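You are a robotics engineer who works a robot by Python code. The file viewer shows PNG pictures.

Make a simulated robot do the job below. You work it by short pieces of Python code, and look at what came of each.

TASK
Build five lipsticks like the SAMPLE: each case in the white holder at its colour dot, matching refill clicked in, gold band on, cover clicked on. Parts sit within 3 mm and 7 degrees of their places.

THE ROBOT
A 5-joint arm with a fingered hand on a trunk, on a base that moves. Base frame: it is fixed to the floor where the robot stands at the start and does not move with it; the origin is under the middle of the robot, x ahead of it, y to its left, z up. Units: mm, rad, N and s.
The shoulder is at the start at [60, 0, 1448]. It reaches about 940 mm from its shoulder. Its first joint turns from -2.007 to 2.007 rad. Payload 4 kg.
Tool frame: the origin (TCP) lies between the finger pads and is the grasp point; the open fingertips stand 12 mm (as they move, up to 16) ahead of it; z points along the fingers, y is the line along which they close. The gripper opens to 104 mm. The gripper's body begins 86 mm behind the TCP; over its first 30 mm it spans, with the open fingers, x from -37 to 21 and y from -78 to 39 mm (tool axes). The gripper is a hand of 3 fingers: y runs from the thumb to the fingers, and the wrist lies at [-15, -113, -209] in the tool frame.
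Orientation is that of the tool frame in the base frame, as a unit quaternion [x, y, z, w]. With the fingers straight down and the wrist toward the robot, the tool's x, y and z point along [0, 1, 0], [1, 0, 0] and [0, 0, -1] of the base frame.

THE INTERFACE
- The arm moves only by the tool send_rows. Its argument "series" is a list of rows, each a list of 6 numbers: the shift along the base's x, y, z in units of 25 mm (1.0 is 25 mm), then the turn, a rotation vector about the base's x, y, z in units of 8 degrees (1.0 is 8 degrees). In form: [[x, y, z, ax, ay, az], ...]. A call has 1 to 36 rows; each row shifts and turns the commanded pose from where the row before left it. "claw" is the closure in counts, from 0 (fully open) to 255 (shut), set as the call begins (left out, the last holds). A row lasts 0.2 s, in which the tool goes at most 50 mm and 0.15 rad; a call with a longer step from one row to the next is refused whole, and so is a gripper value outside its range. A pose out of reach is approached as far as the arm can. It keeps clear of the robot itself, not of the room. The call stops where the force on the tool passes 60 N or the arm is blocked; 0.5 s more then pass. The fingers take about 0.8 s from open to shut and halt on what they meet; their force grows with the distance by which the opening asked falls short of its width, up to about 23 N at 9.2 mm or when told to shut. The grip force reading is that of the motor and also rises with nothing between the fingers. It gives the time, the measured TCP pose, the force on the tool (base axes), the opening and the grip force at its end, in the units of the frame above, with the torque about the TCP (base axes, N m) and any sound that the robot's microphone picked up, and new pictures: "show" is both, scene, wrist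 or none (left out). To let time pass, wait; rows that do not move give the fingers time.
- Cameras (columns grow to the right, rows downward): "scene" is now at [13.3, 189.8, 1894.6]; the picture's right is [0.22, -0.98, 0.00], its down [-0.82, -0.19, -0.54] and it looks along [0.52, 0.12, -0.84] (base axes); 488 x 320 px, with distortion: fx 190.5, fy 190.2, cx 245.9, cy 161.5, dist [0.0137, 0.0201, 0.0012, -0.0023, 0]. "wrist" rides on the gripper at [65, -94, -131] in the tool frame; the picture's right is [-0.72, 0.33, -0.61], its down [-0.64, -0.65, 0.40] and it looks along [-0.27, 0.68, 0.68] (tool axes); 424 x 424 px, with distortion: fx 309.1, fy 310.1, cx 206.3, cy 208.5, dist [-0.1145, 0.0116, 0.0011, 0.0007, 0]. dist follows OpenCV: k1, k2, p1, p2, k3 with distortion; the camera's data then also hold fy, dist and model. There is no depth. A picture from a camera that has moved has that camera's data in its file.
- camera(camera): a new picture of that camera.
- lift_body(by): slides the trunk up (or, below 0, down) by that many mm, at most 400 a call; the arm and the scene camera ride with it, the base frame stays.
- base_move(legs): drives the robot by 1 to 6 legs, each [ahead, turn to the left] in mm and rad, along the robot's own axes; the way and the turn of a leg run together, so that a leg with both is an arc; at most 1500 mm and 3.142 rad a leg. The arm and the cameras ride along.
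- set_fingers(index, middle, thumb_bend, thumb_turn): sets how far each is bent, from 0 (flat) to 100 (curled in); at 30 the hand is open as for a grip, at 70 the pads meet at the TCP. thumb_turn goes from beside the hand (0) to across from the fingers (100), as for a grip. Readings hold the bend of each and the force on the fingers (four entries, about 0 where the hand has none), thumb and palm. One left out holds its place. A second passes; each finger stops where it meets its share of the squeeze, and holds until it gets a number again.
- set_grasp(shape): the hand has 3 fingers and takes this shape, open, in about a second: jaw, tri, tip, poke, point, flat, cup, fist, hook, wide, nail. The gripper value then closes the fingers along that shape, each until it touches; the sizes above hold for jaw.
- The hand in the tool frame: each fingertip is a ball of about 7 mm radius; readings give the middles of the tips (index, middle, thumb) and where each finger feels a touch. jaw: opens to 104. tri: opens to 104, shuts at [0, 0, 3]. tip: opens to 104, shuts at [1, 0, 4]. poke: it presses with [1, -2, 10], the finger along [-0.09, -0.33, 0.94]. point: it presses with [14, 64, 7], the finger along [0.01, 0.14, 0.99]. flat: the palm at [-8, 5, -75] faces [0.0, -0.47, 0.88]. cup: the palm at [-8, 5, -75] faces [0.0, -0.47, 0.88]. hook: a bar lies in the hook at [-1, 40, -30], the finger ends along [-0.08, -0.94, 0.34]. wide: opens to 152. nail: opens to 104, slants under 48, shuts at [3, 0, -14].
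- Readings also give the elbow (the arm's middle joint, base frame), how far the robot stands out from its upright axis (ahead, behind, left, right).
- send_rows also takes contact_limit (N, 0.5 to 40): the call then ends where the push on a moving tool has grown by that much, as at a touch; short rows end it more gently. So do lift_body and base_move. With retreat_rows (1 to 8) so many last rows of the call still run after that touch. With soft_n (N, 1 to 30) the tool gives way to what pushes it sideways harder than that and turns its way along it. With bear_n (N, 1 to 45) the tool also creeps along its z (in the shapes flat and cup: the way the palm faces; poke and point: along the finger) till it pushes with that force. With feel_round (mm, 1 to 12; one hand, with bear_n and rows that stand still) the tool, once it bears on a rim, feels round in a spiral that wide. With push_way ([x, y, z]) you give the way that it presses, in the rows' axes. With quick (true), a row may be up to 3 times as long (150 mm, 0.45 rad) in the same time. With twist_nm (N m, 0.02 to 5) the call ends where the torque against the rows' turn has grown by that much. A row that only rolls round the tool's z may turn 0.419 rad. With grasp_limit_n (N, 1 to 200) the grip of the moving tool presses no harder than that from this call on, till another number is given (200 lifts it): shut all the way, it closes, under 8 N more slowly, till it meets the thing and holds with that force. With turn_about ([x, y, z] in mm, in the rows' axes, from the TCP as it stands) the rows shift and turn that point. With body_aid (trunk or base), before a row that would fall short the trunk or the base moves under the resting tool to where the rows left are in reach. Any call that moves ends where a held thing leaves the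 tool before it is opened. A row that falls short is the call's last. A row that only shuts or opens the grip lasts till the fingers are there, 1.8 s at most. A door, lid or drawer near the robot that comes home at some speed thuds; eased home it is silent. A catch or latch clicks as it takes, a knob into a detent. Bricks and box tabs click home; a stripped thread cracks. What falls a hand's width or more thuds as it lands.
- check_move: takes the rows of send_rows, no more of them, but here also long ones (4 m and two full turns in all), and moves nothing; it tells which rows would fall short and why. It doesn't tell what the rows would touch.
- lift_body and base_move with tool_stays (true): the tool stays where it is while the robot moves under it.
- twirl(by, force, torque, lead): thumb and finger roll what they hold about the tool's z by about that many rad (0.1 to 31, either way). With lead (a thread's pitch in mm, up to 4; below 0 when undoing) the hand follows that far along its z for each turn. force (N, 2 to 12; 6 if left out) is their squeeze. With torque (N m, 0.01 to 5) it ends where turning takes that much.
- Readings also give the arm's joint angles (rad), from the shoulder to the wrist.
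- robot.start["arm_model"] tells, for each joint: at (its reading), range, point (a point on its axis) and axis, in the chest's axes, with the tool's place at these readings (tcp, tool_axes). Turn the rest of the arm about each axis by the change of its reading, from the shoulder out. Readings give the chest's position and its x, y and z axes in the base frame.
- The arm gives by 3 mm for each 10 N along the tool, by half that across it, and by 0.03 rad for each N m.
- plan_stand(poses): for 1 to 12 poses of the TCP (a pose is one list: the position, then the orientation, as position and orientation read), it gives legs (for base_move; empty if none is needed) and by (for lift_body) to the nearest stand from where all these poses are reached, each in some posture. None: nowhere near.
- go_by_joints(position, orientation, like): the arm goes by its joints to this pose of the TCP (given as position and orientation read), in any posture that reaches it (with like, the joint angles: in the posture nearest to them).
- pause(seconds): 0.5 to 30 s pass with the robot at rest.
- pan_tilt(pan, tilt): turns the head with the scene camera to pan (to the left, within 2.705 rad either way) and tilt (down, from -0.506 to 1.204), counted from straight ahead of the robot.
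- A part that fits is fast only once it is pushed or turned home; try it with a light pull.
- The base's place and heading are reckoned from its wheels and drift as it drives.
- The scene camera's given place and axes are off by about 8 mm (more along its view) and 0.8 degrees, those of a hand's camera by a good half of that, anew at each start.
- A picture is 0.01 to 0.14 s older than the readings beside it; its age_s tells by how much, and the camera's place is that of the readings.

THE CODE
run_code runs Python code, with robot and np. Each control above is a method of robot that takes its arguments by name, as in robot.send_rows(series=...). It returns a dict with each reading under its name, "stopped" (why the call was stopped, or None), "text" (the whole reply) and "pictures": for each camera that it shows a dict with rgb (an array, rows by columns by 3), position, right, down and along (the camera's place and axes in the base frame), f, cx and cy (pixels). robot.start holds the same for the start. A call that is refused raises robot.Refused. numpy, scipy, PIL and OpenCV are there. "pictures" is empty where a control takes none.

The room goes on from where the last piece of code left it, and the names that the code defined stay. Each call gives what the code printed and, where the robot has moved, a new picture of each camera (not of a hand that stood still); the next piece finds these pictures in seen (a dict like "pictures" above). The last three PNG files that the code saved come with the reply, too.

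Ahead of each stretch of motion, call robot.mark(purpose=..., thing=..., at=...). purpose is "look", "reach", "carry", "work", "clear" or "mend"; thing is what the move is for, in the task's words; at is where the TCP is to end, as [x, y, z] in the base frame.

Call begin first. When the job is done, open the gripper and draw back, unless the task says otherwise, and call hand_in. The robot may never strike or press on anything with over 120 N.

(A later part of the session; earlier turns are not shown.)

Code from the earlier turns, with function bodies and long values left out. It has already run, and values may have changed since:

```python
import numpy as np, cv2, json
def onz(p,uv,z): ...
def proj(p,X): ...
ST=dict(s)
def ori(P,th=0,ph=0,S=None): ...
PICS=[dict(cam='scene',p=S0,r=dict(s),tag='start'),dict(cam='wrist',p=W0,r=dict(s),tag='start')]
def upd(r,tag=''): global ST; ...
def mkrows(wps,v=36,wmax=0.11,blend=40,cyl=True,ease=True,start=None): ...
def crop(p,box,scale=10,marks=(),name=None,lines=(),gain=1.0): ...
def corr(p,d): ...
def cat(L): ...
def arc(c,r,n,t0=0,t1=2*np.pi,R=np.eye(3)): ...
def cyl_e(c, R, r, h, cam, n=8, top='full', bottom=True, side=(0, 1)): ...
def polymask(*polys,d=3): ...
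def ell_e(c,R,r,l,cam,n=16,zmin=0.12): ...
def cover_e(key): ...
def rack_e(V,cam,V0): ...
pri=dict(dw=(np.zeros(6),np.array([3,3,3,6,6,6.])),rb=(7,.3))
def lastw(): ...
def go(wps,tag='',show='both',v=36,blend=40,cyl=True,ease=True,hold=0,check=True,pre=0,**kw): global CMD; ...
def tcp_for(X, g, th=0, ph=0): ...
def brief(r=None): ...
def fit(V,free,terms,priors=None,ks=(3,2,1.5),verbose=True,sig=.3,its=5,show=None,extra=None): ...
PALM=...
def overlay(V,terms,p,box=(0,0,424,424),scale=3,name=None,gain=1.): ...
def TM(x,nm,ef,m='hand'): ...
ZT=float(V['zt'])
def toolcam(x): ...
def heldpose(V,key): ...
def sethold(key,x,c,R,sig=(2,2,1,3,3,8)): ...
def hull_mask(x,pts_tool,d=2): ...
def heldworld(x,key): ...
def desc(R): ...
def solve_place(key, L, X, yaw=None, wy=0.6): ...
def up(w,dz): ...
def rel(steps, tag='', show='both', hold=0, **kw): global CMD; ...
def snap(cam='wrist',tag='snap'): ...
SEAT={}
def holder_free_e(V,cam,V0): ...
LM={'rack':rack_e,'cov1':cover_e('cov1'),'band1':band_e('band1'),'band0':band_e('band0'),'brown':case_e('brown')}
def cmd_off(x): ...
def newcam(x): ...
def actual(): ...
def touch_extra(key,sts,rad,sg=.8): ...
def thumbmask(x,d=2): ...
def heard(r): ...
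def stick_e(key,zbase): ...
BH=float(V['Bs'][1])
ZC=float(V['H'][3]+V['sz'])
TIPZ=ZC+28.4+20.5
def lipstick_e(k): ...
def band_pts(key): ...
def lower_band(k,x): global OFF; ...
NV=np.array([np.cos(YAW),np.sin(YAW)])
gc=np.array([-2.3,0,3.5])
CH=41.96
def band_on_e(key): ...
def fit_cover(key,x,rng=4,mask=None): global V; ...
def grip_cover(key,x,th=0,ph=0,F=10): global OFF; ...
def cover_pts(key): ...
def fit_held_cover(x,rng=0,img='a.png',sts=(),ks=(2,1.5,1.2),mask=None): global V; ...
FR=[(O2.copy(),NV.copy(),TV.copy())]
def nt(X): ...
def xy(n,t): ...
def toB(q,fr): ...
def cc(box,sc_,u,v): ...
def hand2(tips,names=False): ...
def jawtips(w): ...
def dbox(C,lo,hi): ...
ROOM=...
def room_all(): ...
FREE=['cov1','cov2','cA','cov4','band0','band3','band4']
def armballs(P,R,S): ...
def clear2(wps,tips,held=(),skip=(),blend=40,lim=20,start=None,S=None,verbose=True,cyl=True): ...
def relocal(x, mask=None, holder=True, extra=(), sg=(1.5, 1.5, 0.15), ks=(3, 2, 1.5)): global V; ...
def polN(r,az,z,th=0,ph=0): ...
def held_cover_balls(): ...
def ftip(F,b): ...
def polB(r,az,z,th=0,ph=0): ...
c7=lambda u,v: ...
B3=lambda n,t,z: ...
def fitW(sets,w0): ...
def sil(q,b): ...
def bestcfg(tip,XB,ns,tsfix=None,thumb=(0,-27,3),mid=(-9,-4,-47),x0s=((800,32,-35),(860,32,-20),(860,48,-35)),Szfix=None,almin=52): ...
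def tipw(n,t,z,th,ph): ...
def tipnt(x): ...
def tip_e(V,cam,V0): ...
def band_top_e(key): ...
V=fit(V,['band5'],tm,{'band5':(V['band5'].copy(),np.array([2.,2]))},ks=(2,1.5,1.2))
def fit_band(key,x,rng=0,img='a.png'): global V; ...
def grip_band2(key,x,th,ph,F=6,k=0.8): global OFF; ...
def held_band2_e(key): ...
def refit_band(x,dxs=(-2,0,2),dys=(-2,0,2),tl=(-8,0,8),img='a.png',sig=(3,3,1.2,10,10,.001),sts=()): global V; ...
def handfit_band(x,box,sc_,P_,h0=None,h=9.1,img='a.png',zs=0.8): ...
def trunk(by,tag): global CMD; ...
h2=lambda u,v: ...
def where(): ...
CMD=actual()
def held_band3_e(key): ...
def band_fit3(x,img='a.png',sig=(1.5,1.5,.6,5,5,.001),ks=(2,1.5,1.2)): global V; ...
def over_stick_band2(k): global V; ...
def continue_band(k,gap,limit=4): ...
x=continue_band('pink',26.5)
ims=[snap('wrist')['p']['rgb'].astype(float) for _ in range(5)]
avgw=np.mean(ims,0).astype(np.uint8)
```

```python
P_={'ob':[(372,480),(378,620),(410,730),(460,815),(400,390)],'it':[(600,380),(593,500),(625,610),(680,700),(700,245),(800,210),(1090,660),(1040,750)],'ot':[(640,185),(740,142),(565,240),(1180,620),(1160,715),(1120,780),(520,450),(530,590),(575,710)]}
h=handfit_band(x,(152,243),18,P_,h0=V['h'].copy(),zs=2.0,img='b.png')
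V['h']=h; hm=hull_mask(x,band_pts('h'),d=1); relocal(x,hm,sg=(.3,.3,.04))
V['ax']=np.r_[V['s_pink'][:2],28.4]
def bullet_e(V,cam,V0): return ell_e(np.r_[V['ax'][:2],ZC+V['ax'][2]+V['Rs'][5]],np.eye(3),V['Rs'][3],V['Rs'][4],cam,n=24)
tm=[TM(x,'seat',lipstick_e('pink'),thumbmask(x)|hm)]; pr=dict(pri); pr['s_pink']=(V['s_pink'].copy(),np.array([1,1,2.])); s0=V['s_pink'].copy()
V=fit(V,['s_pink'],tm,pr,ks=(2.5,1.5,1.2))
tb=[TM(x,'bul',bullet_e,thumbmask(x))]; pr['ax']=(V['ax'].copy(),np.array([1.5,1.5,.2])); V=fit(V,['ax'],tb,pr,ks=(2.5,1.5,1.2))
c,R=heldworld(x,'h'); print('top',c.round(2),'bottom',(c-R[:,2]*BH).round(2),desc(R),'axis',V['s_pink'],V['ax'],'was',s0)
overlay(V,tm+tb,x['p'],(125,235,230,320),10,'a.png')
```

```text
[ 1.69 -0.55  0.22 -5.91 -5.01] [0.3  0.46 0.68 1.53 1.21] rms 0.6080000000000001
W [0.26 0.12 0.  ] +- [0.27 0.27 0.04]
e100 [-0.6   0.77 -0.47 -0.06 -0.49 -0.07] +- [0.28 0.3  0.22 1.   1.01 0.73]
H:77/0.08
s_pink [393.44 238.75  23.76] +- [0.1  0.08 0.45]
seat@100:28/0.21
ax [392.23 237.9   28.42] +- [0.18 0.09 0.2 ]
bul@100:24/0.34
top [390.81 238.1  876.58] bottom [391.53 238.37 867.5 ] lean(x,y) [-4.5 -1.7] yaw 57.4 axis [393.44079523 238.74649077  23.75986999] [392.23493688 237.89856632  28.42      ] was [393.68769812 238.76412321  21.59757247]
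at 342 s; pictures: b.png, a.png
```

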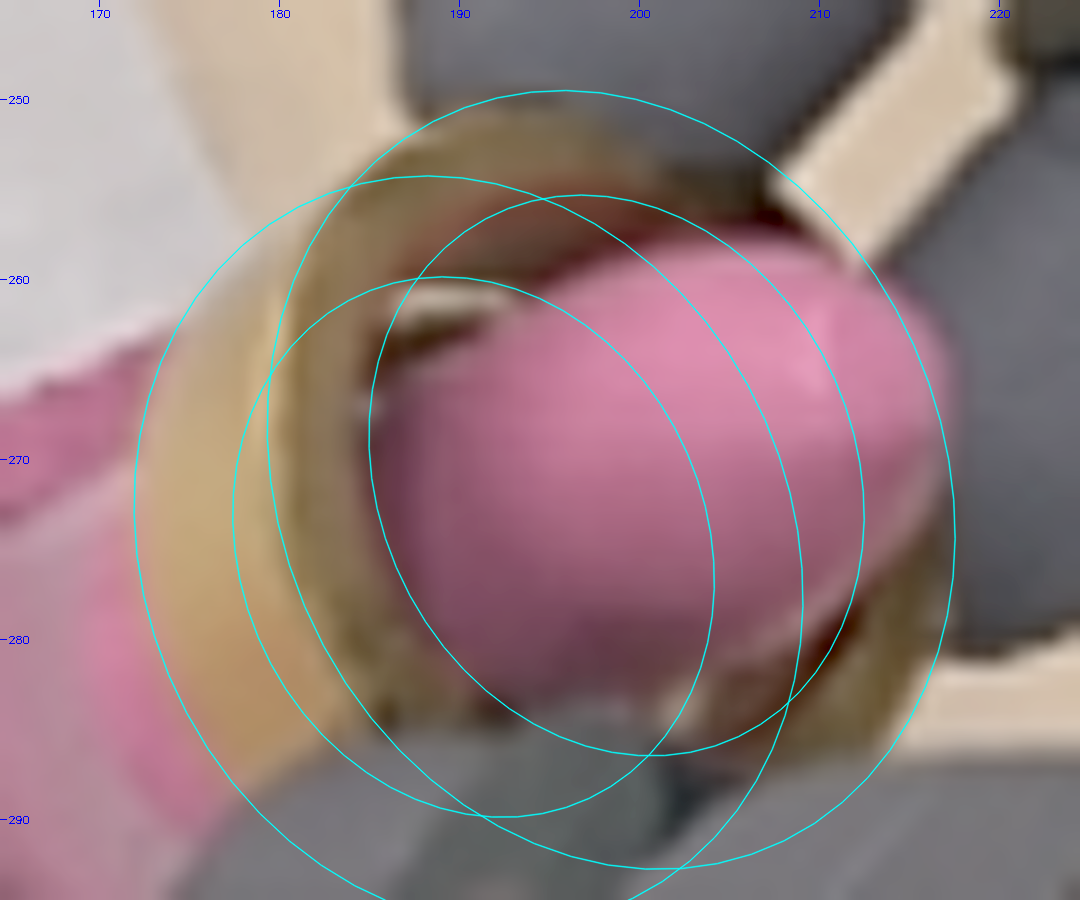

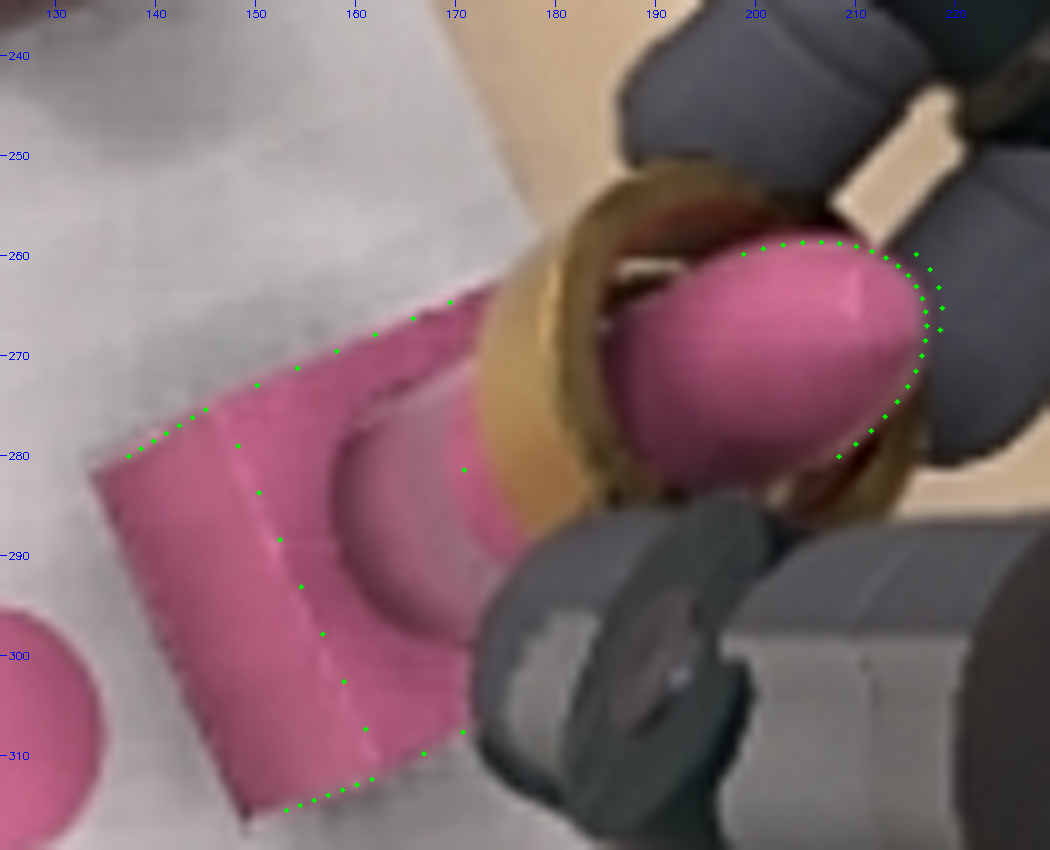

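```python
OFF=cmd_off(x); print(OFF)
ax=(V['s_pink'][:2]+V['ax'][:2])/2
c,R=heldworld(x,'h'); zb=(c-R[:,2]*BH)[2]
T=solve_place('h',BH,np.r_[ax,zb+0.9])-OFF; d=T-CMD; print(d.round(2))
gap=zb+0.9-ZC
r=rel([d/2,d/2,(0,0,-1),(0,0,-2),(0,0,-3)]+[(0,0,-4)]*4+[(0,0,-3),(0,0,-2),(0,0,-2),(0,0,-1.5)],'on_b3pink',contact_limit=4)
a=actual(); print('gap',round(a[2]-(T[2]+OFF[2]-gap),1))
if r['stopped']: CMD[2]=a[2]-0.8
x=newcam(lastw()); crop(x['p'],(130,215,270,335),7,name='a.png',gain=1.2)
```

```text
[ 0.09709416  0.0535505   0.54427882 -0.04584492 -0.07748636]
   plan [394.5 237.7 877.5] [ 5.4 -5.1] lean(x,y) [ 0. -0.] yaw 52.0
[ 1.98  0.06  0.81  2.86 -3.9 ]
t 345.2 P [394.8, 238.3, 851.6] th,ph [ 5.5 -4.9] yaw 51.6 F [1.0, 0.6, 1.8] M [-0.01, -0.02, 0.0] w 17.9 gf 5.6 stop stopped in row 12: the force on the tool changed by as much as was asked; the commanded pose now lies on the row's line, as far along as the tool got
    ['touch: [[5.6, 11.3, 3.6], [-8.2, 8.0, 7.7], [2.1, -12.2, 1.7]]', "stopped in row 12: the force on the tool changed by as much as was asked; the commanded pose now lies on the row's line, as far along as the tool got"]
   ff [4.2, 4.3, 0.1, 0.0, 4.8, 0.0]
   cam-derived [395.2 238.  852.2   5.4  -4.9] minus cmd [ 0.8  0.3  5.7 -0.1  0.1]
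gap 3.1
at 345 s; pictures: scene, wrist, a.png
```

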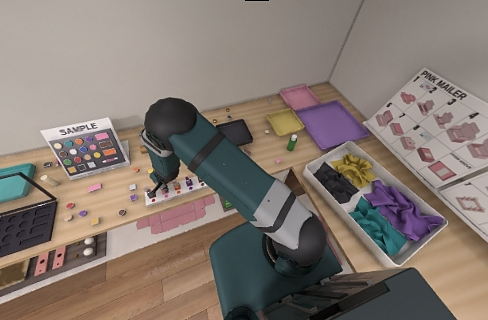

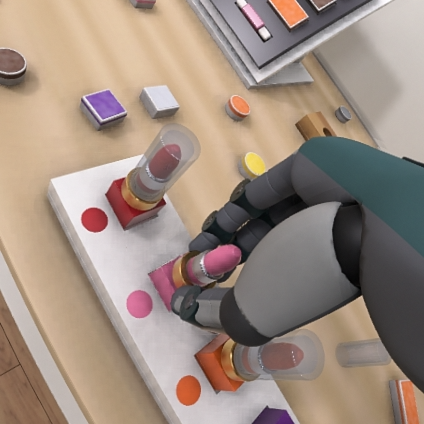

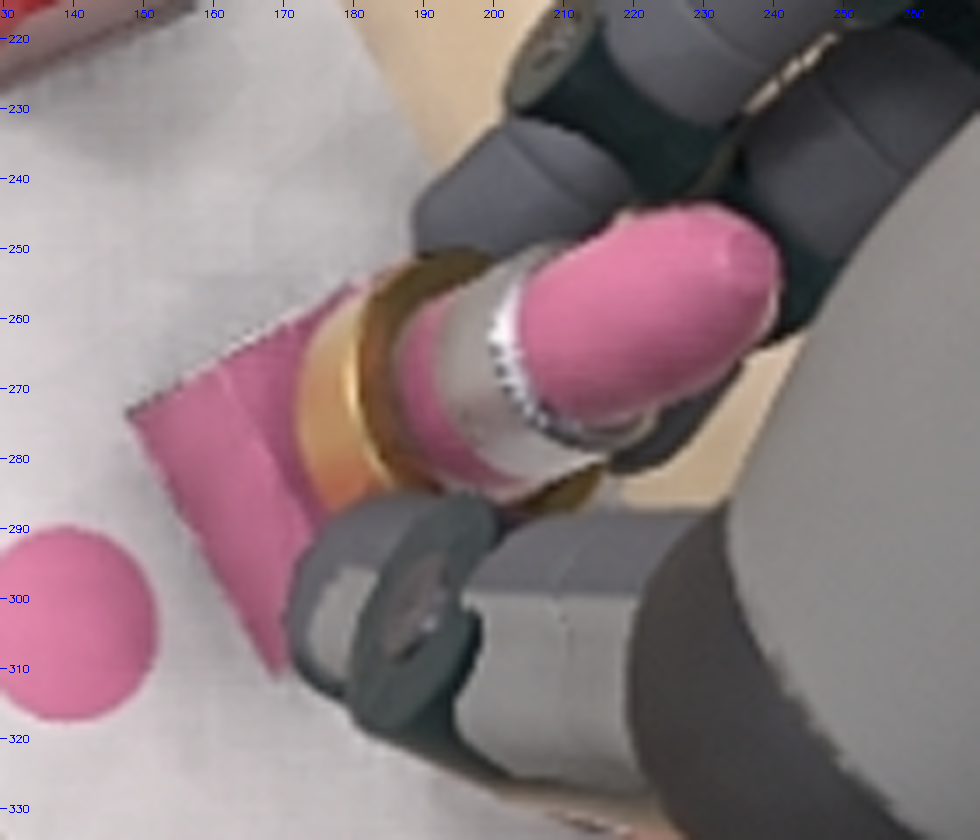

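```python
SEAT['pink']=2
w1=up(CMD,68)
clear2([w1],jawtips(36),skip=('bench','holder'),lim=15)
robot.mark(purpose='clear',thing='gold band on the pink case',at=w1[:3].round(1).tolist())
go([w1],'rel_band_pink',pre=1,claw=165,v=30)
xa=newcam(lastw()); crop(xa['p'],(80,220,240,380),6,name='a.png')
sD=[q for q in PICS if q['cam']=='scene'][-1]['p']; crop(sD,(215,70,340,160),9,name='b.png')
```

```text
clearance {'case_pink': (2.8, 'indextip'), 'stick_pink': (10.2, 'thumbtip')}
t 347.5 P [394.4, 239.1, 919.5] th,ph [ 5.4 -4.8] yaw 51.8 F [0.7, 0.3, 0.0] M [0.0, 0.0, -0.01] w 36.8 gf 0.1 stop None
   cam-derived [393.9 238.1 920.    5.4  -4.9] minus cmd [-0.5  0.5  0.6 -0.1  0.1]
at 347 s; pictures: scene, wrist, a.png, b.png
```

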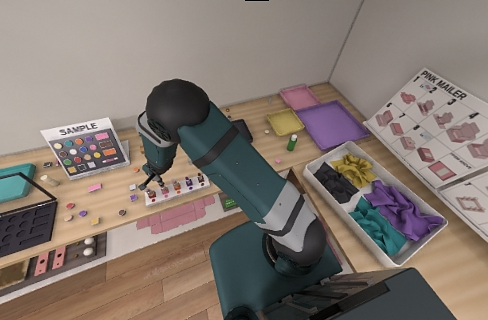

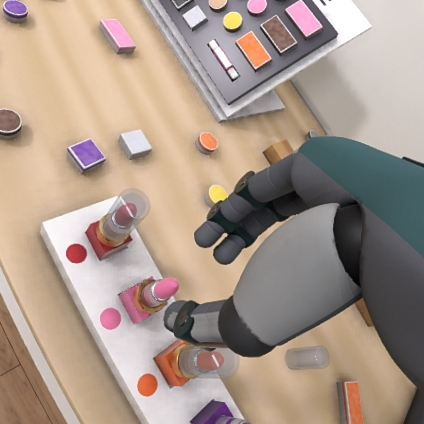

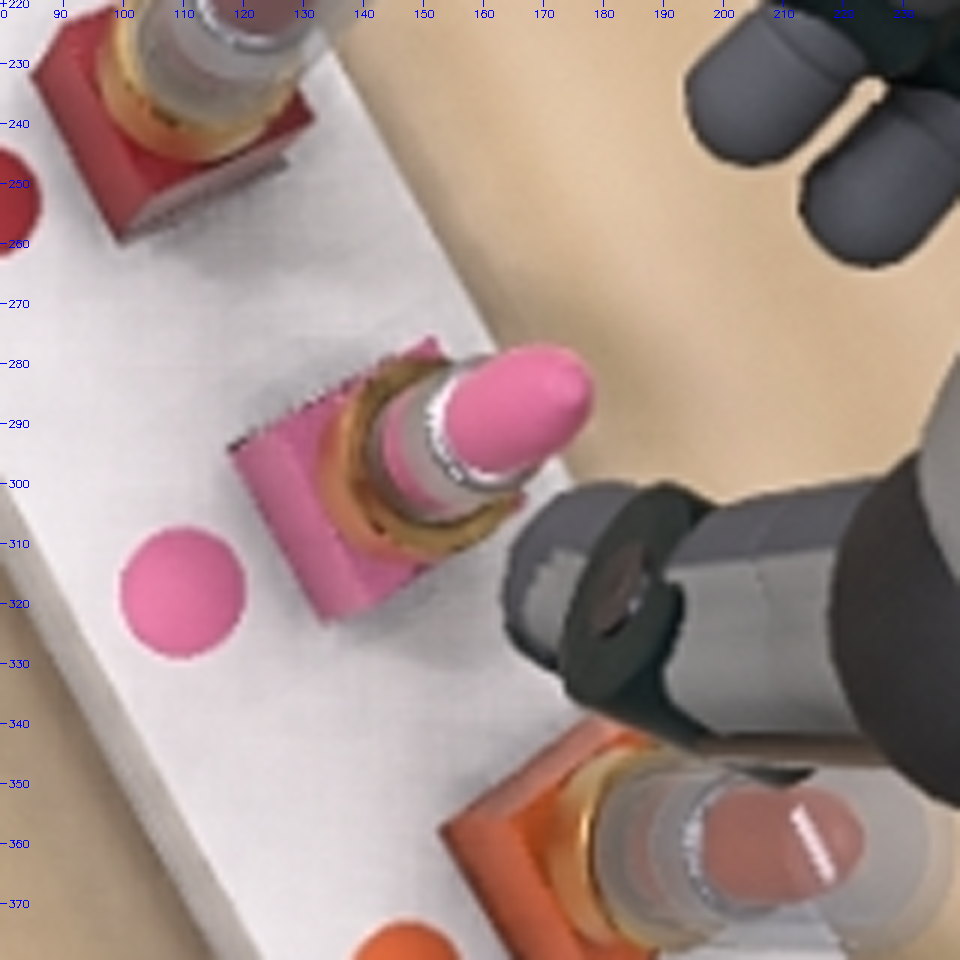

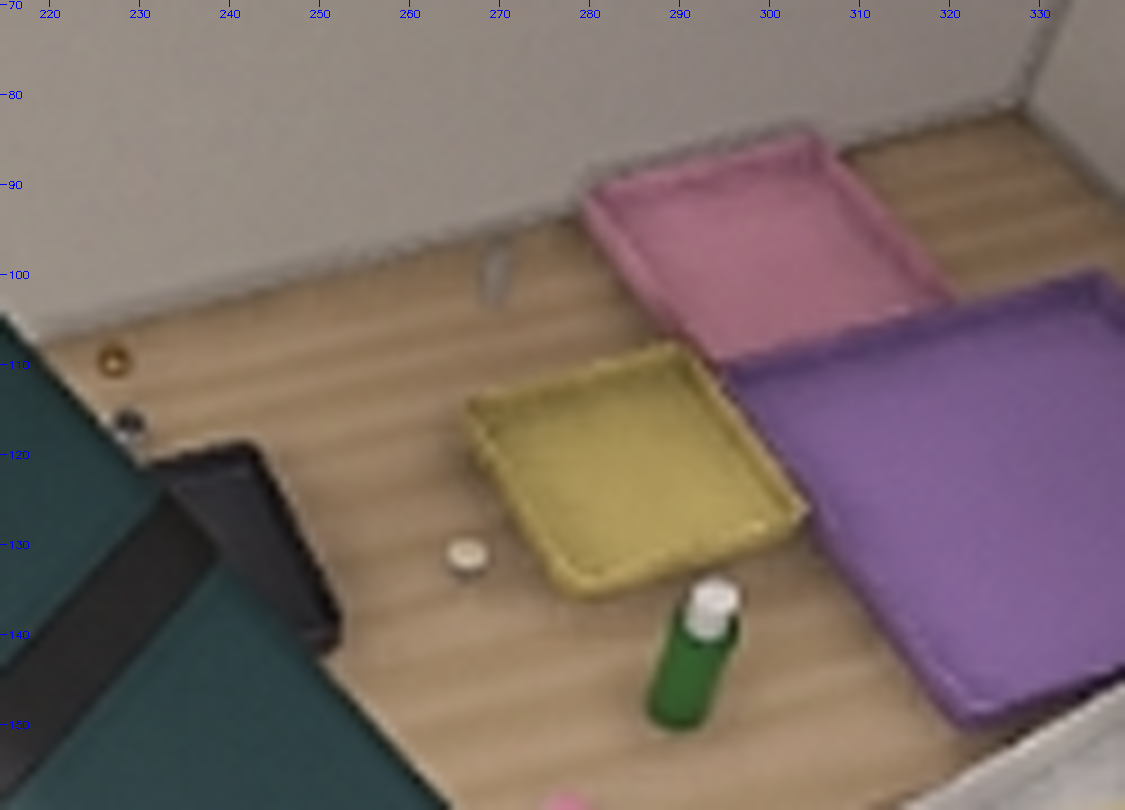

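```python
def check_band(k,x):
    global V
    relocal(x,sg=(.3,.3,.04))
    V['bo']=np.r_[V['s_'+k][:2],ZC+BH]; tm=[TM(x,'b',band_on_e('bo'),thumbmask(x))]
    V=fit(V,['bo'],tm,{'bo':(V['bo'].copy(),np.array([.6,.6,3.]))},ks=(2.5,1.5,1.2)); print('   band top above case',round(V['bo'][2]-ZC,1))
check_band('pink',xa)
qD=toB(corr(sD,V['ds']),FR[-1]); c9=lambda u,v: cc((215,70),9,u,v)
print('cov4',onz(qD,c9(497,270),821).round(),onz(qD,c9(494,295),803).round(),'band4',onz(qD,c9(114,360),805).round(),'pan',onz(qD,c9(129,423),808).round())
for nm,pts in (('pink',((583,197),(815,132),(715,362))),('yellow',((462,403),(680,343),(808,513),(575,590))),('black',((255,443),(343,625),(150,465))),('purple',((718,372),(968,720)))): print(nm,[onz(qD,c9(*u),827)[:2].round().tolist() for u in pts])
print('wall',onz(qD,c9(300,283),800).round(),onz(qD,c9(560,218),800).round())
V['cov4']=xy(*onz(qD,c9(497,270),821)[:2])
```

```text
W [0.11 0.06 0.  ] +- [0.27 0.27 0.04]
e102 [ 0.13  1.09 -0.87  1.45  1.41 -0.16] +- [0.29 0.31 0.22 0.8  0.75 0.71]
H:80/0.08 rack:10/0.05
bo [393.65 238.29 848.78] +- [0.45 0.17 1.25]
b@102:27/0.37
   band top above case 8.8
cov4 [ 849. -663.  821.] [ 844. -660.  803.] band4 [ 872. -374.  805.] pan [ 805. -363.  808.]
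pink [[896.0, -755.0], [905.0, -962.0], [701.0, -761.0]]
yellow [[725.0, -578.0], [727.0, -747.0], [553.0, -749.0], [547.0, -576.0]]
black [[739.0, -431.0], [571.0, -427.0], [743.0, -359.0]]
purple [[692.0, -758.0], [372.0, -752.0]]
wall [ 909. -531.  800.] [ 910. -747.  800.]
at 347 s; pictures: none, as the robot has not moved
```

```python
V['cov4']=xy(844,-659)
ROOM['pinktray']=lambda C:dbox(C,(695,-965,790),(905,-748,830)); ROOM['yellowtray']=lambda C:dbox(C,(542,-750,790),(730,-572,830)); ROOM['blacktray']=lambda C:dbox(C,(565,-432,790),(742,-248,830))
GZ=30
def evalpose(X,g,th,ph,S,tips,skip=()):
    P=np.array(X,float)
    for i in range(4): R=ori(P,th,ph,S); P=np.array(X)-R@g
    B,N=hand2(tips,True); A,D=armballs(P,R,S); C=np.vstack([P+B[:,:3]@R.T,A[:,:3]]); r=np.r_[B[:,3],A[:,3]]; N=N+['arm']*20; out={}
    for k,f in room_all().items():
        if k in skip: continue
        e=f(C)-r; j=e.argmin()
        if e[j]<22: out[k]=(round(float(e[j]),1),N[j])
    return round(D),round(float(np.degrees(np.arctan2(R[1,1],R[0,1])))),out
for Sz in (1217,1180):
  S_=np.array([120,-276,Sz])
  for th,ph in ((0,15),(20,8),(25,5),(30,3),(35,0),(-25,5),(-35,0)):
    print(Sz,th,ph,evalpose([844,-659,830],gc,th,ph,S_,jawtips(36),('cov4',)),'|',evalpose([423,75,880],gc,th,ph,S_,jawtips(36),('stick_pink',)),evalpose([423,75,950],gc,th,ph,S_,jawtips(36))[0])
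```

```text
1217 0 15 (687, -29, {'bench': (15.8, 'thumbtip')}) | (339, 48, {'stick_orange': (17.7, 'thumb'), 'stick_red': (13.3, 'index')}) 312
1217 20 8 (691, -52, {'bench': (19.9, 'thumbtip')}) | (342, 24, {}) 316
1217 25 5 (691, -57, {'bench': (20.5, 'middletip')}) | (342, 18, {}) 315
1217 30 3 (687, -63, {'bench': (19.0, 'middletip')}) | (340, 13, {}) 312
1217 35 0 (684, -68, {'bench': (17.2, 'middletip')}) | (338, 7, {}) 308
1217 -25 5 (697, 0, {'wall': (5.7, 'middle'), 'bench': (19.4, 'thumbtip')}) | (347, 78, {'stick_orange': (8.0, 'thumb'), 'stick_red': (2.0, 'index')}) 323
1217 -35 0 (692, 11, {'wall': (5.4, 'middle'), 'bench': (17.8, 'indextip')}) | (343, 89, {'stick_orange': (4.9, 'thumb'), 'stick_red': (-2.3, 'middle')}) 317
1180 0 15 (677, -29, {'bench': (15.8, 'thumbtip')}) | (323, 48, {'stick_orange': (17.7, 'thumb'), 'stick_red': (13.3, 'index')}) 304
1180 20 8 (681, -52, {'bench': (19.9, 'thumbtip')}) | (326, 24, {}) 307
1180 25 5 (680, -57, {'bench': (20.5, 'middletip')}) | (326, 18, {}) 307
1180 30 3 (677, -63, {'bench': (19.0, 'middletip')}) | (323, 13, {}) 302
1180 35 0 (673, -68, {'bench': (17.2, 'middletip')}) | (321, 7, {}) 298
1180 -25 5 (688, 0, {'wall': (5.7, 'middle'), 'bench': (19.4, 'thumbtip')}) | (332, 78, {'stick_orange': (8.0, 'thumb'), 'stick_red': (2.0, 'index')}) 316
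1180 -35 0 (682, 11, {'wall': (5.4, 'middle'), 'bench': (17.8, 'indextip')}) | (328, 89, {'stick_orange': (4.9, 'thumb'), 'stick_red': (-2.3, 'middle')}) 309
at 347 s; pictures: none, as the robot has not moved
```

```python
robot.mark(purpose='reach',thing='cover for the pink lipstick',at=np.r_[V['cov4'],833].round(1).tolist())
r=upd(robot.base_move(legs=[[132,0]]),'drive_in2'); brief(); print(r['stopped'])
x=newcam(snap('wrist')); CMD=actual(); CMD[3:]=[5.4,-5.0]
LM['cov2']=cover_e('cov2')
relocal(x,sg=(3,3,.4),ks=(4,3,2,1.5)); where()
overlay(V,[TM(x,'H',holder_free_e),TM(x,'r',rack_e),TM(x,'c',cover_e('cov1'))],x['p'],(0,0,424,424),2,'a.png')
```

```text
t 349.2 P [514.8, 288.1, 921.6] th,ph [ 5.3 -4.9] yaw 51.6 F [0.0, 0.1, 0.0] M [-0.01, -0.01, 0.0] w 36.8 gf 0.1 stop None
None
W [ 2.05  1.23 -0.12] +- [0.66 0.8  0.1 ]
e103 [ 0.13 -0.41 -0.35  0.8   0.2  -0.89] +- [0.49 0.51 0.41 1.11 1.04 1.11]
H:6/0.08 rack:33/0.08
base [  62.  -274.5] shoulder [ 119.7 -276.7] 1218 heading -0.9
at 349 s; pictures: scene, wrist, a.png
```

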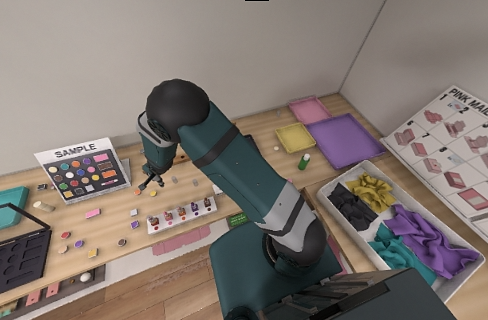

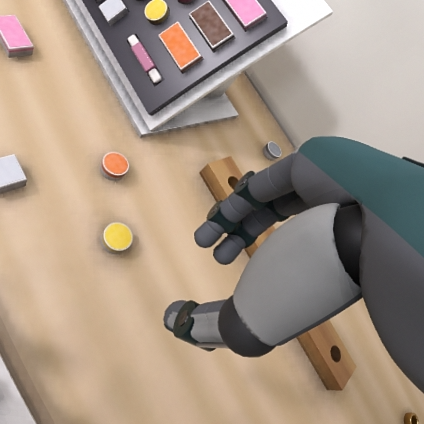

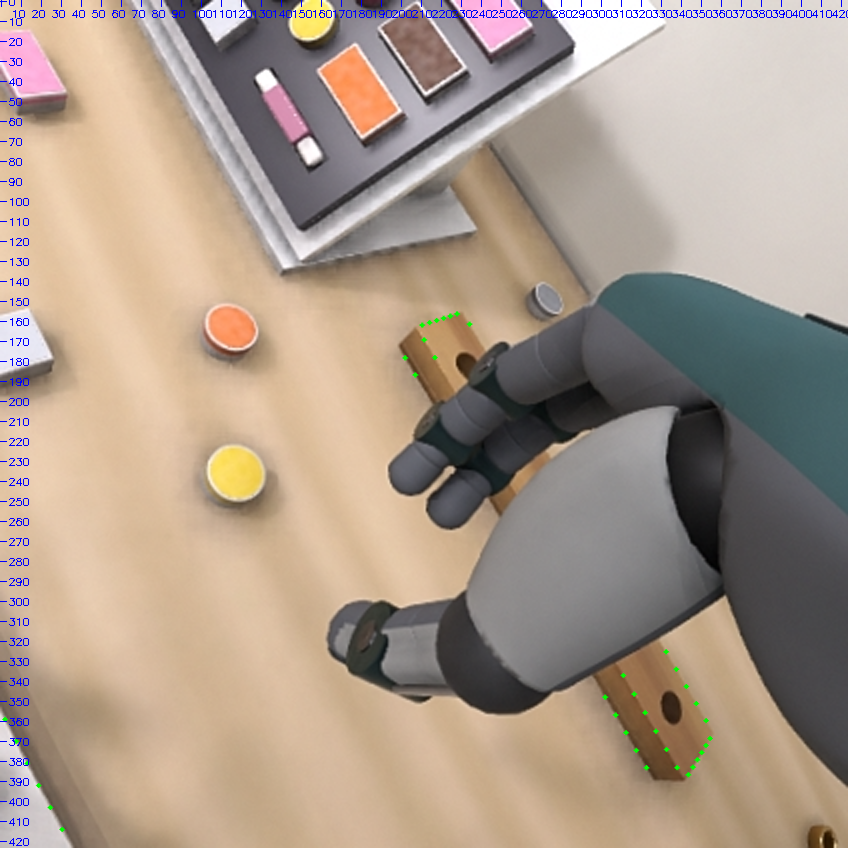

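```python
azN=np.degrees(np.arctan2(NV[1],NV[0]))
TH4,PH4=27,6
Pg=np.r_[tcp_for(np.r_[V['cov4'],ZT+GZ],gc,TH4,PH4),TH4,PH4]
wps=[polN(680,5,925,15,0),up(Pg,75),up(Pg,36)]
clear2(wps,jawtips(36),blend=50,lim=25)
print(robot.check_move(series=mkrows(wps+[Pg],v=45,blend=50,start=CMD))['text'].split('\n')[0])
go(wps,'pre_cov4',v=45,blend=50,hold=1); print(ST['chest position'],ST['joint angles'])
x=newcam(lastw()); c0=V['cov4'].copy()
tm=fit_cover('cov4',x,rng=8); print(V['cov4']-c0,nt(V['cov4']))
```

```text
clearance {'wall': (15.4, 'index'), 'cov4': (19.3, 'thumbtip')}
every row is in reach
t 354.1 P [1073.9, -264.7, 870.4] th,ph [26.9  5.9] yaw -32.4 F [0.0, 0.0, -1.3] M [0.01, -0.02, 0.0] w 36.8 gf 0.0 stop None
   cam-derived [1073.9 -263.7  870.3   27.     6. ] minus cmd [-0.2  0.2  0.2 -0.  -0. ]
[202.6, -225.8, 1217.6] [0.511, 1.473, 0.0, 0.717, 0.0, 0.091, 0.641]
   coarse cov4 [-4.  4.] 3.12
cov4 [1069.92 -261.03] +- [0.1  0.11]
c@104:15/0.14
[-4.21513646  3.45255283] [ 841.5 -654.2]
at 354 s; pictures: scene, wrist, a.png
```

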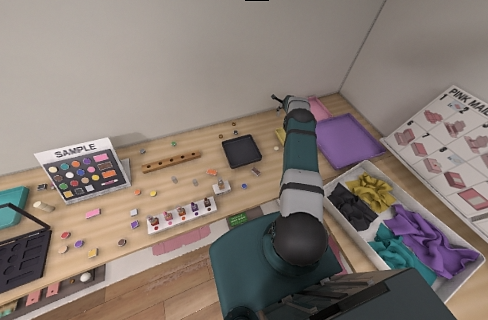

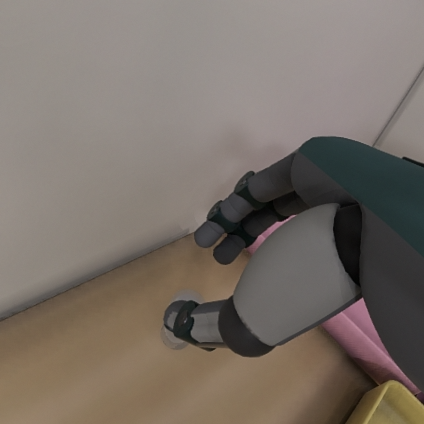

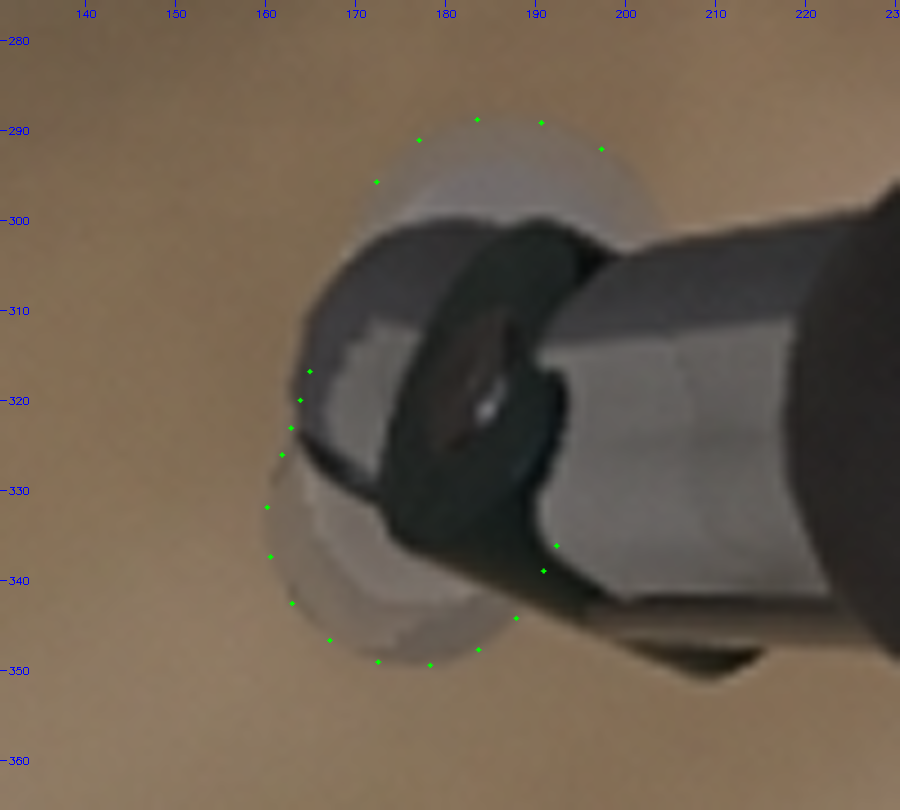

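```python
Pg=np.r_[tcp_for(np.r_[V['cov4'],ZT+GZ],gc,TH4,PH4),TH4,PH4]
clear2([Pg],ST['fingertips'],lim=20)
x=grip_cover('cov4',x,TH4,PH4)
sethold('h',x,[*V['cov4'],ZT+CH],np.eye(3),sig=(2,2,1.2,4,4,.001)); print(V['h'])
ht=fit_held_cover(x,rng=2,img=None)
overlay(V,ht,x['p'],(160,235,250,345),9,'a.png',gain=1.3)
```

```text
clearance {'cov4': (3.4, 'thumbtip')}
   Pg [1069.9 -260.4  834.1] off [-0.2  0.2  0.2]
t 355.3 P [1071.0, -260.1, 834.3] th,ph [27.  6.] yaw -32.3 F [0.6, 0.0, 0.1] M [0.01, 0.0, 0.03] w 36.8 gf 0.0 stop None
   ff [0.1, 0.0, 0.0, 0.0, 0.0, 0.1]
t 357.0 P [1071.0, -260.4, 834.5] th,ph [27.  6.] yaw -32.3 F [0.8, -0.8, 0.0] M [-0.01, 0.01, 0.02] w 16.2 gf 7.2 stop None
    ['mean force: [0.09, -0.17, 0.32]', 'touch: [[4.2, 10.1, 1.6], [-9.3, 8.6, 4.9], [-0.3, -11.2, 2.8]]']
   tips [[6.1, 14.1, 3.1], [-11.8, 13.6, 3.7], [0.3, -15.6, 2.4]] ff [3.1, 3.7, 0.0, 0.0, 7.2, 0.0] bend [65.0, 65.0, 63.0, 100.0]
   cam-derived [1070.3 -259.8  834.3   27.     6. ] minus cmd [0.3 0.7 0.4 0.  0. ]
[ 2.3815481   1.06535791 -7.28470318  0.          0.          0.        ]
   coarse h [-0.5   0.25] 4.77
h [ 2.64  1.21 -7.35  0.03 -0.95 -0.  ] +- [0.23 0.42 0.44 0.44 0.22 0.  ]
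held:46/0.18
   held top [1070.1 -260.9  842.1] bottom [1069.7 -261.5  800.2] lean(x,y) [0.6 0.8] yaw -0.1
at 357 s; pictures: scene, wrist, a.png
```

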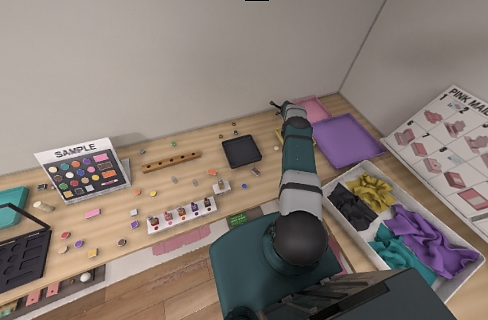

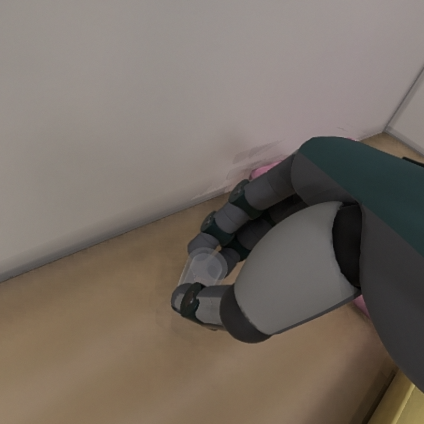

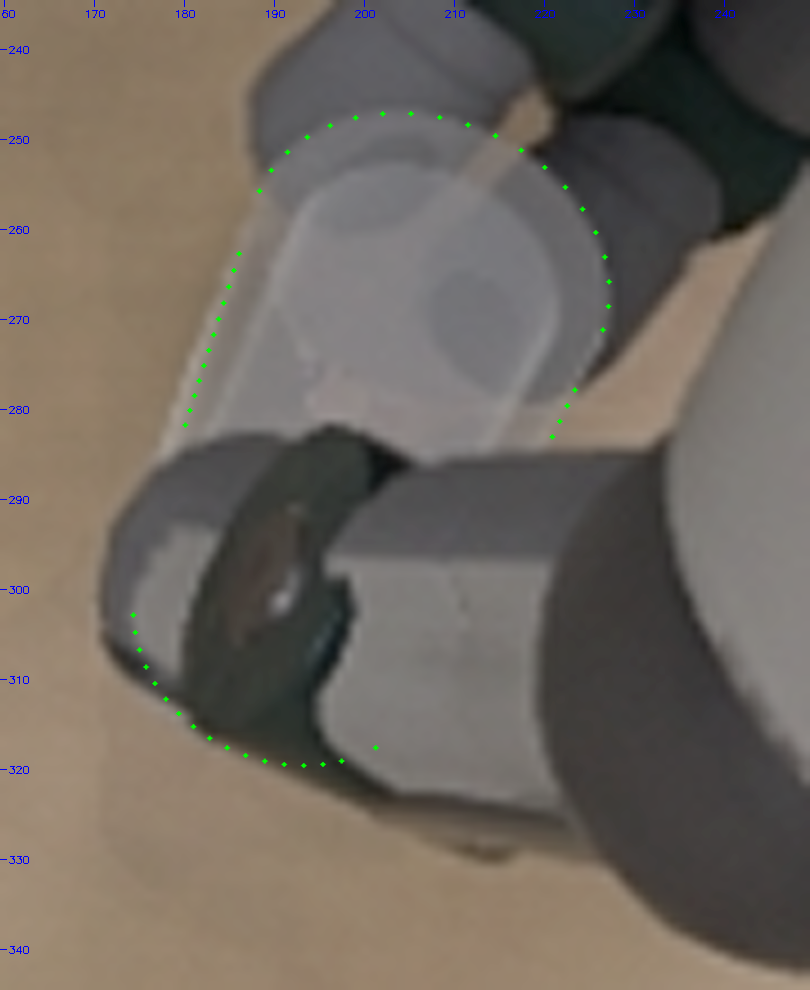

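```python
def avgsnap(x,n=5):
    ims=[x['p']['rgb'].astype(float)]+[snap('wrist')['p']['rgb'].astype(float) for _ in range(n)]
    p=dict(x['p']); p['rgb']=np.mean(ims[1:],0).round().astype(np.uint8); p.pop('_f',None); p.pop('_g',None); return p
def thumbmask2(x,d=1):
    m=thumbmask(x,d); q=toolcam(x)(V); u=proj(q,np.array(x['r']['fingertips'][2],float))[0]
    P_=np.array([[-16,0],[-11,-12],[0,-15],[10,-17],[22,-12],[60,-14],[60,50],[28,36],[8,26],[-12,14]])+u
    return m|polymask(P_,d=d)
V['ci']=np.array([8.6,1.6])
def held_cover2_e(key):
    def f(V,cam,V0):
        c,R=heldpose(V,key); r,h=V['Vs']; ri,tw=V['ci']
        return cat([cyl_e(c,R,r,h,cam,22,top='far',bottom=False),cyl_e(c-R[:,2]*tw,R,ri,h-tw,cam,22,top='far',bottom=False)])
    return f
p4=avgsnap(x); x_c4=x
ht=[('held',p4,toolcam(x),held_cover2_e('h'),thumbmask2(x))]
pr=dict(pri); pr['ci']=(V['ci'].copy(),np.array([.5,1.])); pr['h']=(pri['h'][0],np.array([1.5,1.5,.6,3,3,.001]))
V['h']=V['h']+[0,0,0,0,1.5,0]
V=fit(V,['h','ci'],ht,pr,ks=(2,1.5,1.2),extra=touch_extra('h',[x['r']],10.9,1.0))
c,R=heldworld(x,'h'); print('top',c.round(1),'bottom',(c-R[:,2]*CH).round(1),desc(R),V['cov4'])
overlay(V,ht,p4,(165,238,240,300),14,'a.png',gain=1.3)
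```

```text
h [ 2.94  0.41 -8.18 -0.93  2.11 -0.  ] +- [0.2  0.41 0.35 1.71 0.25 0.  ]
ci [8.37 1.96] +- [0.05 0.14]
held:75/0.11
top [1069.4 -260.5  842.9] bottom [1070.7 -259.6  801. ] lean(x,y) [-1.9 -1.3] yaw -0.2 [1069.91842736 -261.03186096]
at 357 s; pictures: a.png
```

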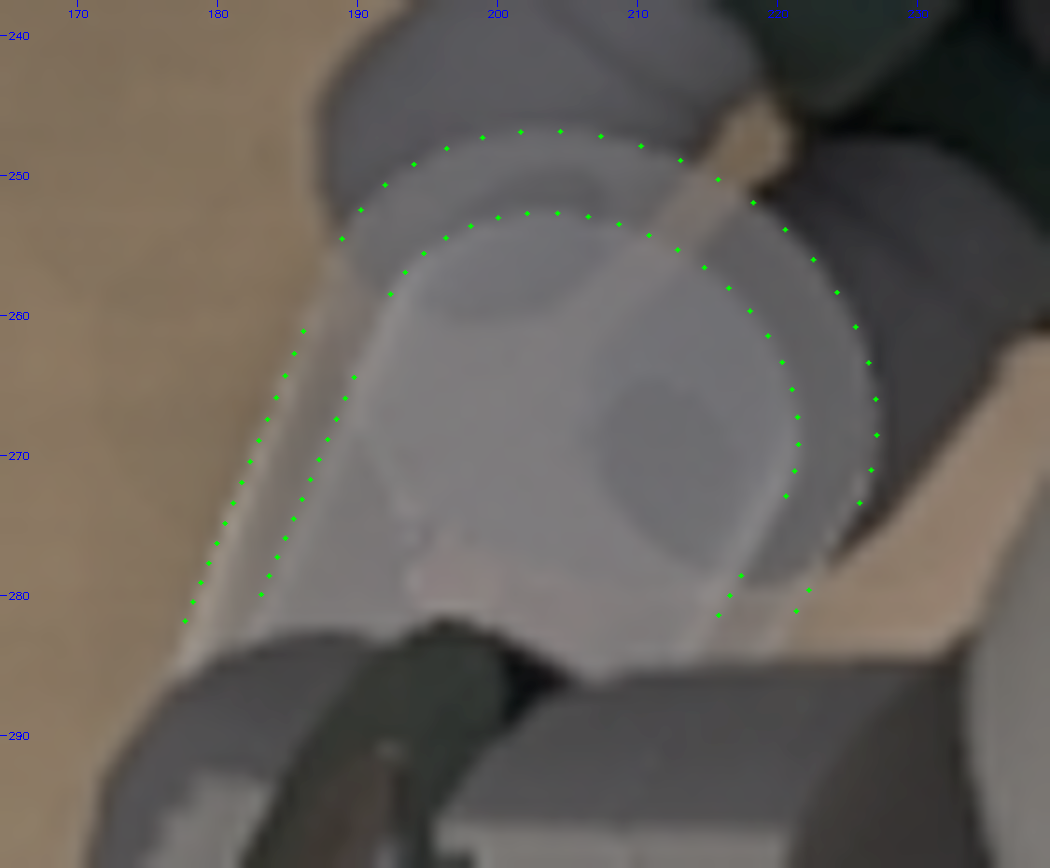

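```python
FREE.remove('cov4')
T=solve_place('h',CH,np.r_[V['s_pink'][:2],TIPZ+3])
wps=[up(CMD,75),polN(680,-5,935,*T[3:]),polN(530,35,952,*T[3:]),up(T,24),T]
b=clear2(wps,ST['fingertips'],held=held_cover_balls(),blend=45,skip=('bench',),lim=30)
assert min(v[0] for k,v in b.items() if k!='stick_pink')>8
robot.mark(purpose='carry',thing='cover onto the pink lipstick',at=up(T,-43)[:3].round(1).tolist())
go(wps,'over_c_pink',v=42,blend=45,hold=1)
x=newcam(lastw()); p5=avgsnap(x)
ht=[('held',p5,toolcam(x),held_cover2_e('h'),thumbmask2(x))]
pr=dict(pri); pr['h']=(V['h'].copy(),np.array([1.,1.,.4,2.5,2.5,.001]))
V=fit(V,['h'],ht,pr,ks=(2,1.5,1.2),extra=touch_extra('h',[x['r']],10.9,1.0))
hm=hull_mask(x,cover_pts('h'),d=1); relocal(x,hm,sg=(1.5,1.5,.15))
overlay(V,ht+[TM(x,'s',lipstick_e('pink'),thumbmask2(x))],x['p'],(140,238,250,370),8,'a.png',gain=1.1)
```

```text
plan [395.4 240.9 925.1] [24.9  5. ] lean(x,y) [-0. -0.] yaw 76.2
   clearance {'stick_pink': (0.6, 'held')}
t 362.6 P [394.9, 240.4, 924.2] th,ph [24.7  4.9] yaw 43.8 F [0.2, 0.6, 0.1] M [-0.01, -0.02, -0.02] w 14.9 gf 10.5 stop None
    ['touch: [[3.7, 9.4, 1.9], [-9.1, 8.2, 4.3], [0.4, -10.7, 2.6]]']
   cam-derived [394.6 240.4 925.4  24.7   5. ] minus cmd [-0.8 -0.5  0.3 -0.2 -0. ]
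h [ 2.1  -0.   -8.11 -1.83  6.35 -0.  ] +- [0.16 0.33 0.27 1.58 0.21 0.  ]
held:80/0.09
W [-0.32 -0.3   0.04] +- [0.55 0.57 0.07]
e106 [-0.75  0.22  0.63 -1.21  0.62 -0.65] +- [0.5  0.4  0.4  1.06 0.98 0.95]
H:68/0.06 cov2:25/0.16
at 363 s; pictures: scene, wrist, a.png
```

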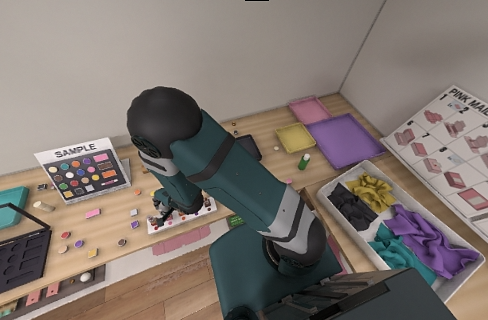

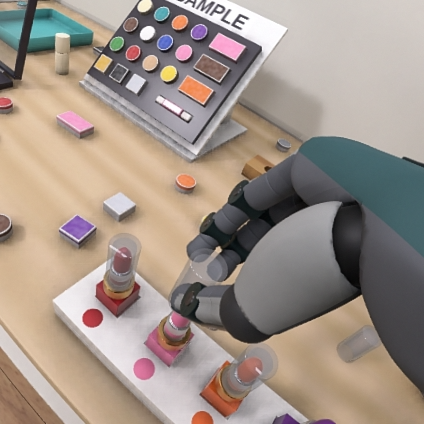

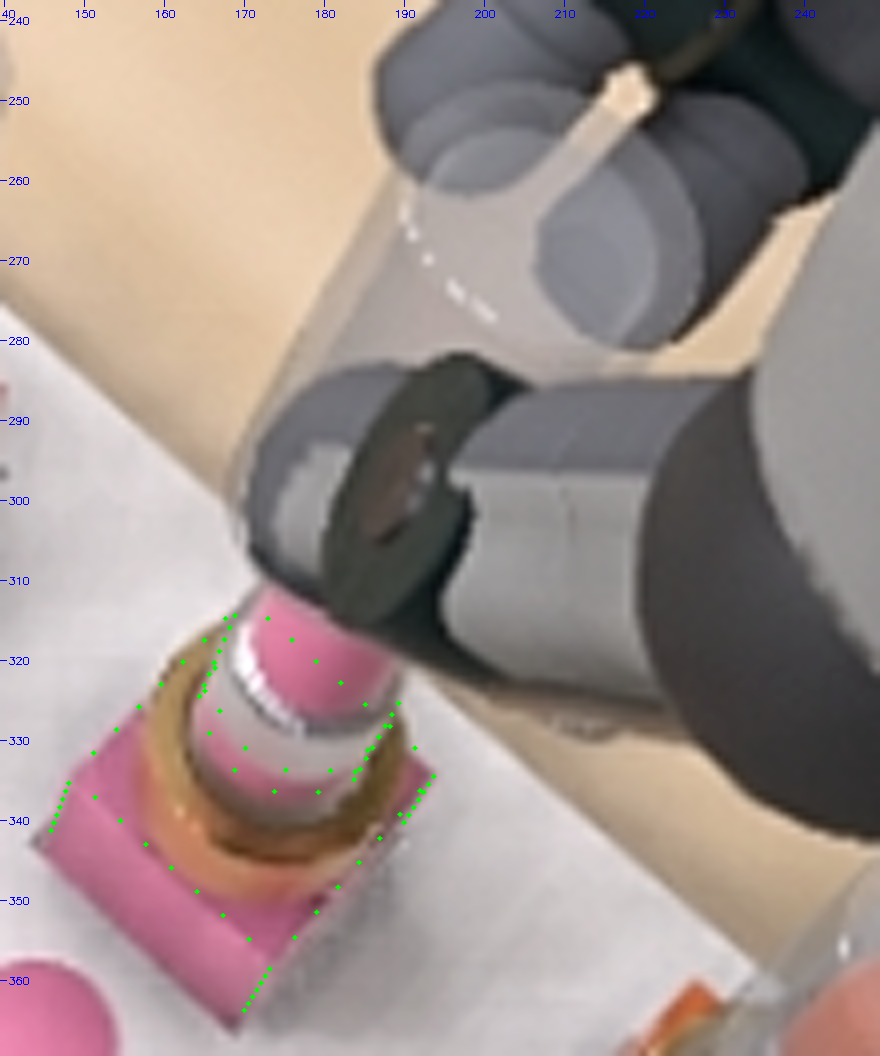

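```python
def held_cover3_e(key):
    def f(V,cam,V0):
        c,R=heldpose(V,key); r,h=V['Vs']; ri,tw=V['ci']; d=R.T@(cam-c); a=np.arctan2(d[1],d[0]); b=np.arccos(r/np.hypot(d[0],d[1]))
        return cat([cyl_e(c,R,r,h,cam,30,top='far',bottom=False),arc(c-R[:,2]*h,r,40,a-b,a+b,R),cyl_e(c-R[:,2]*tw,R,ri,h-tw,cam,22,top='far',bottom=False)])
    return f
mT=polymask(np.array([[170,298],[172,290],[178,284],[188,281],[197,280],[206,284],[235,283],[240,345],[200,327],[180,318],[170,307]]),d=0)|polymask(PALM,d=0)
ht=[('held',p5,toolcam(x),held_cover3_e('h'),mT)]
V=fit(V,['h'],ht,pr,ks=(1.5,1.2),extra=touch_extra('h',[x['r']],10.9,1.0))
V['ax']=np.r_[V['s_pink'][:2],28.4]; pr2=dict(pri); pr2['ax']=(V['ax'].copy(),np.array([1.,1.,.3]))
tm=[('stick',p5,x['cf'],stick_e('ax',ZC),thumbmask2(x))]
V=fit(V,['ax'],tm,pr2,ks=(2,1.5,1.2))
c,R=heldworld(x,'h'); print('bottom-axis',((c-R[:,2]*CH)-np.r_[V['ax'][:2],TIPZ]).round(2),desc(R),'ax-s',V['ax'][:2]-V['s_pink'][:2])
overlay(V,ht+tm,p5,(150,240,235,345),11,'a.png',gain=1.0)
```

```text
h [ 2.07  0.14 -8.06 -1.05  6.44  0.  ] +- [0.14 0.25 0.26 0.34 0.12 0.  ]
held:111/0.10
ax [394.74 239.19  28.47] +- [0.13 0.11 0.29]
stick:23/0.14
bottom-axis [-1.3   2.01  2.53] lean(x,y) [ 2.6 -3.1] yaw 76.7 ax-s [-0.6162327  -0.57157678]
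at 363 s; pictures: a.png
```

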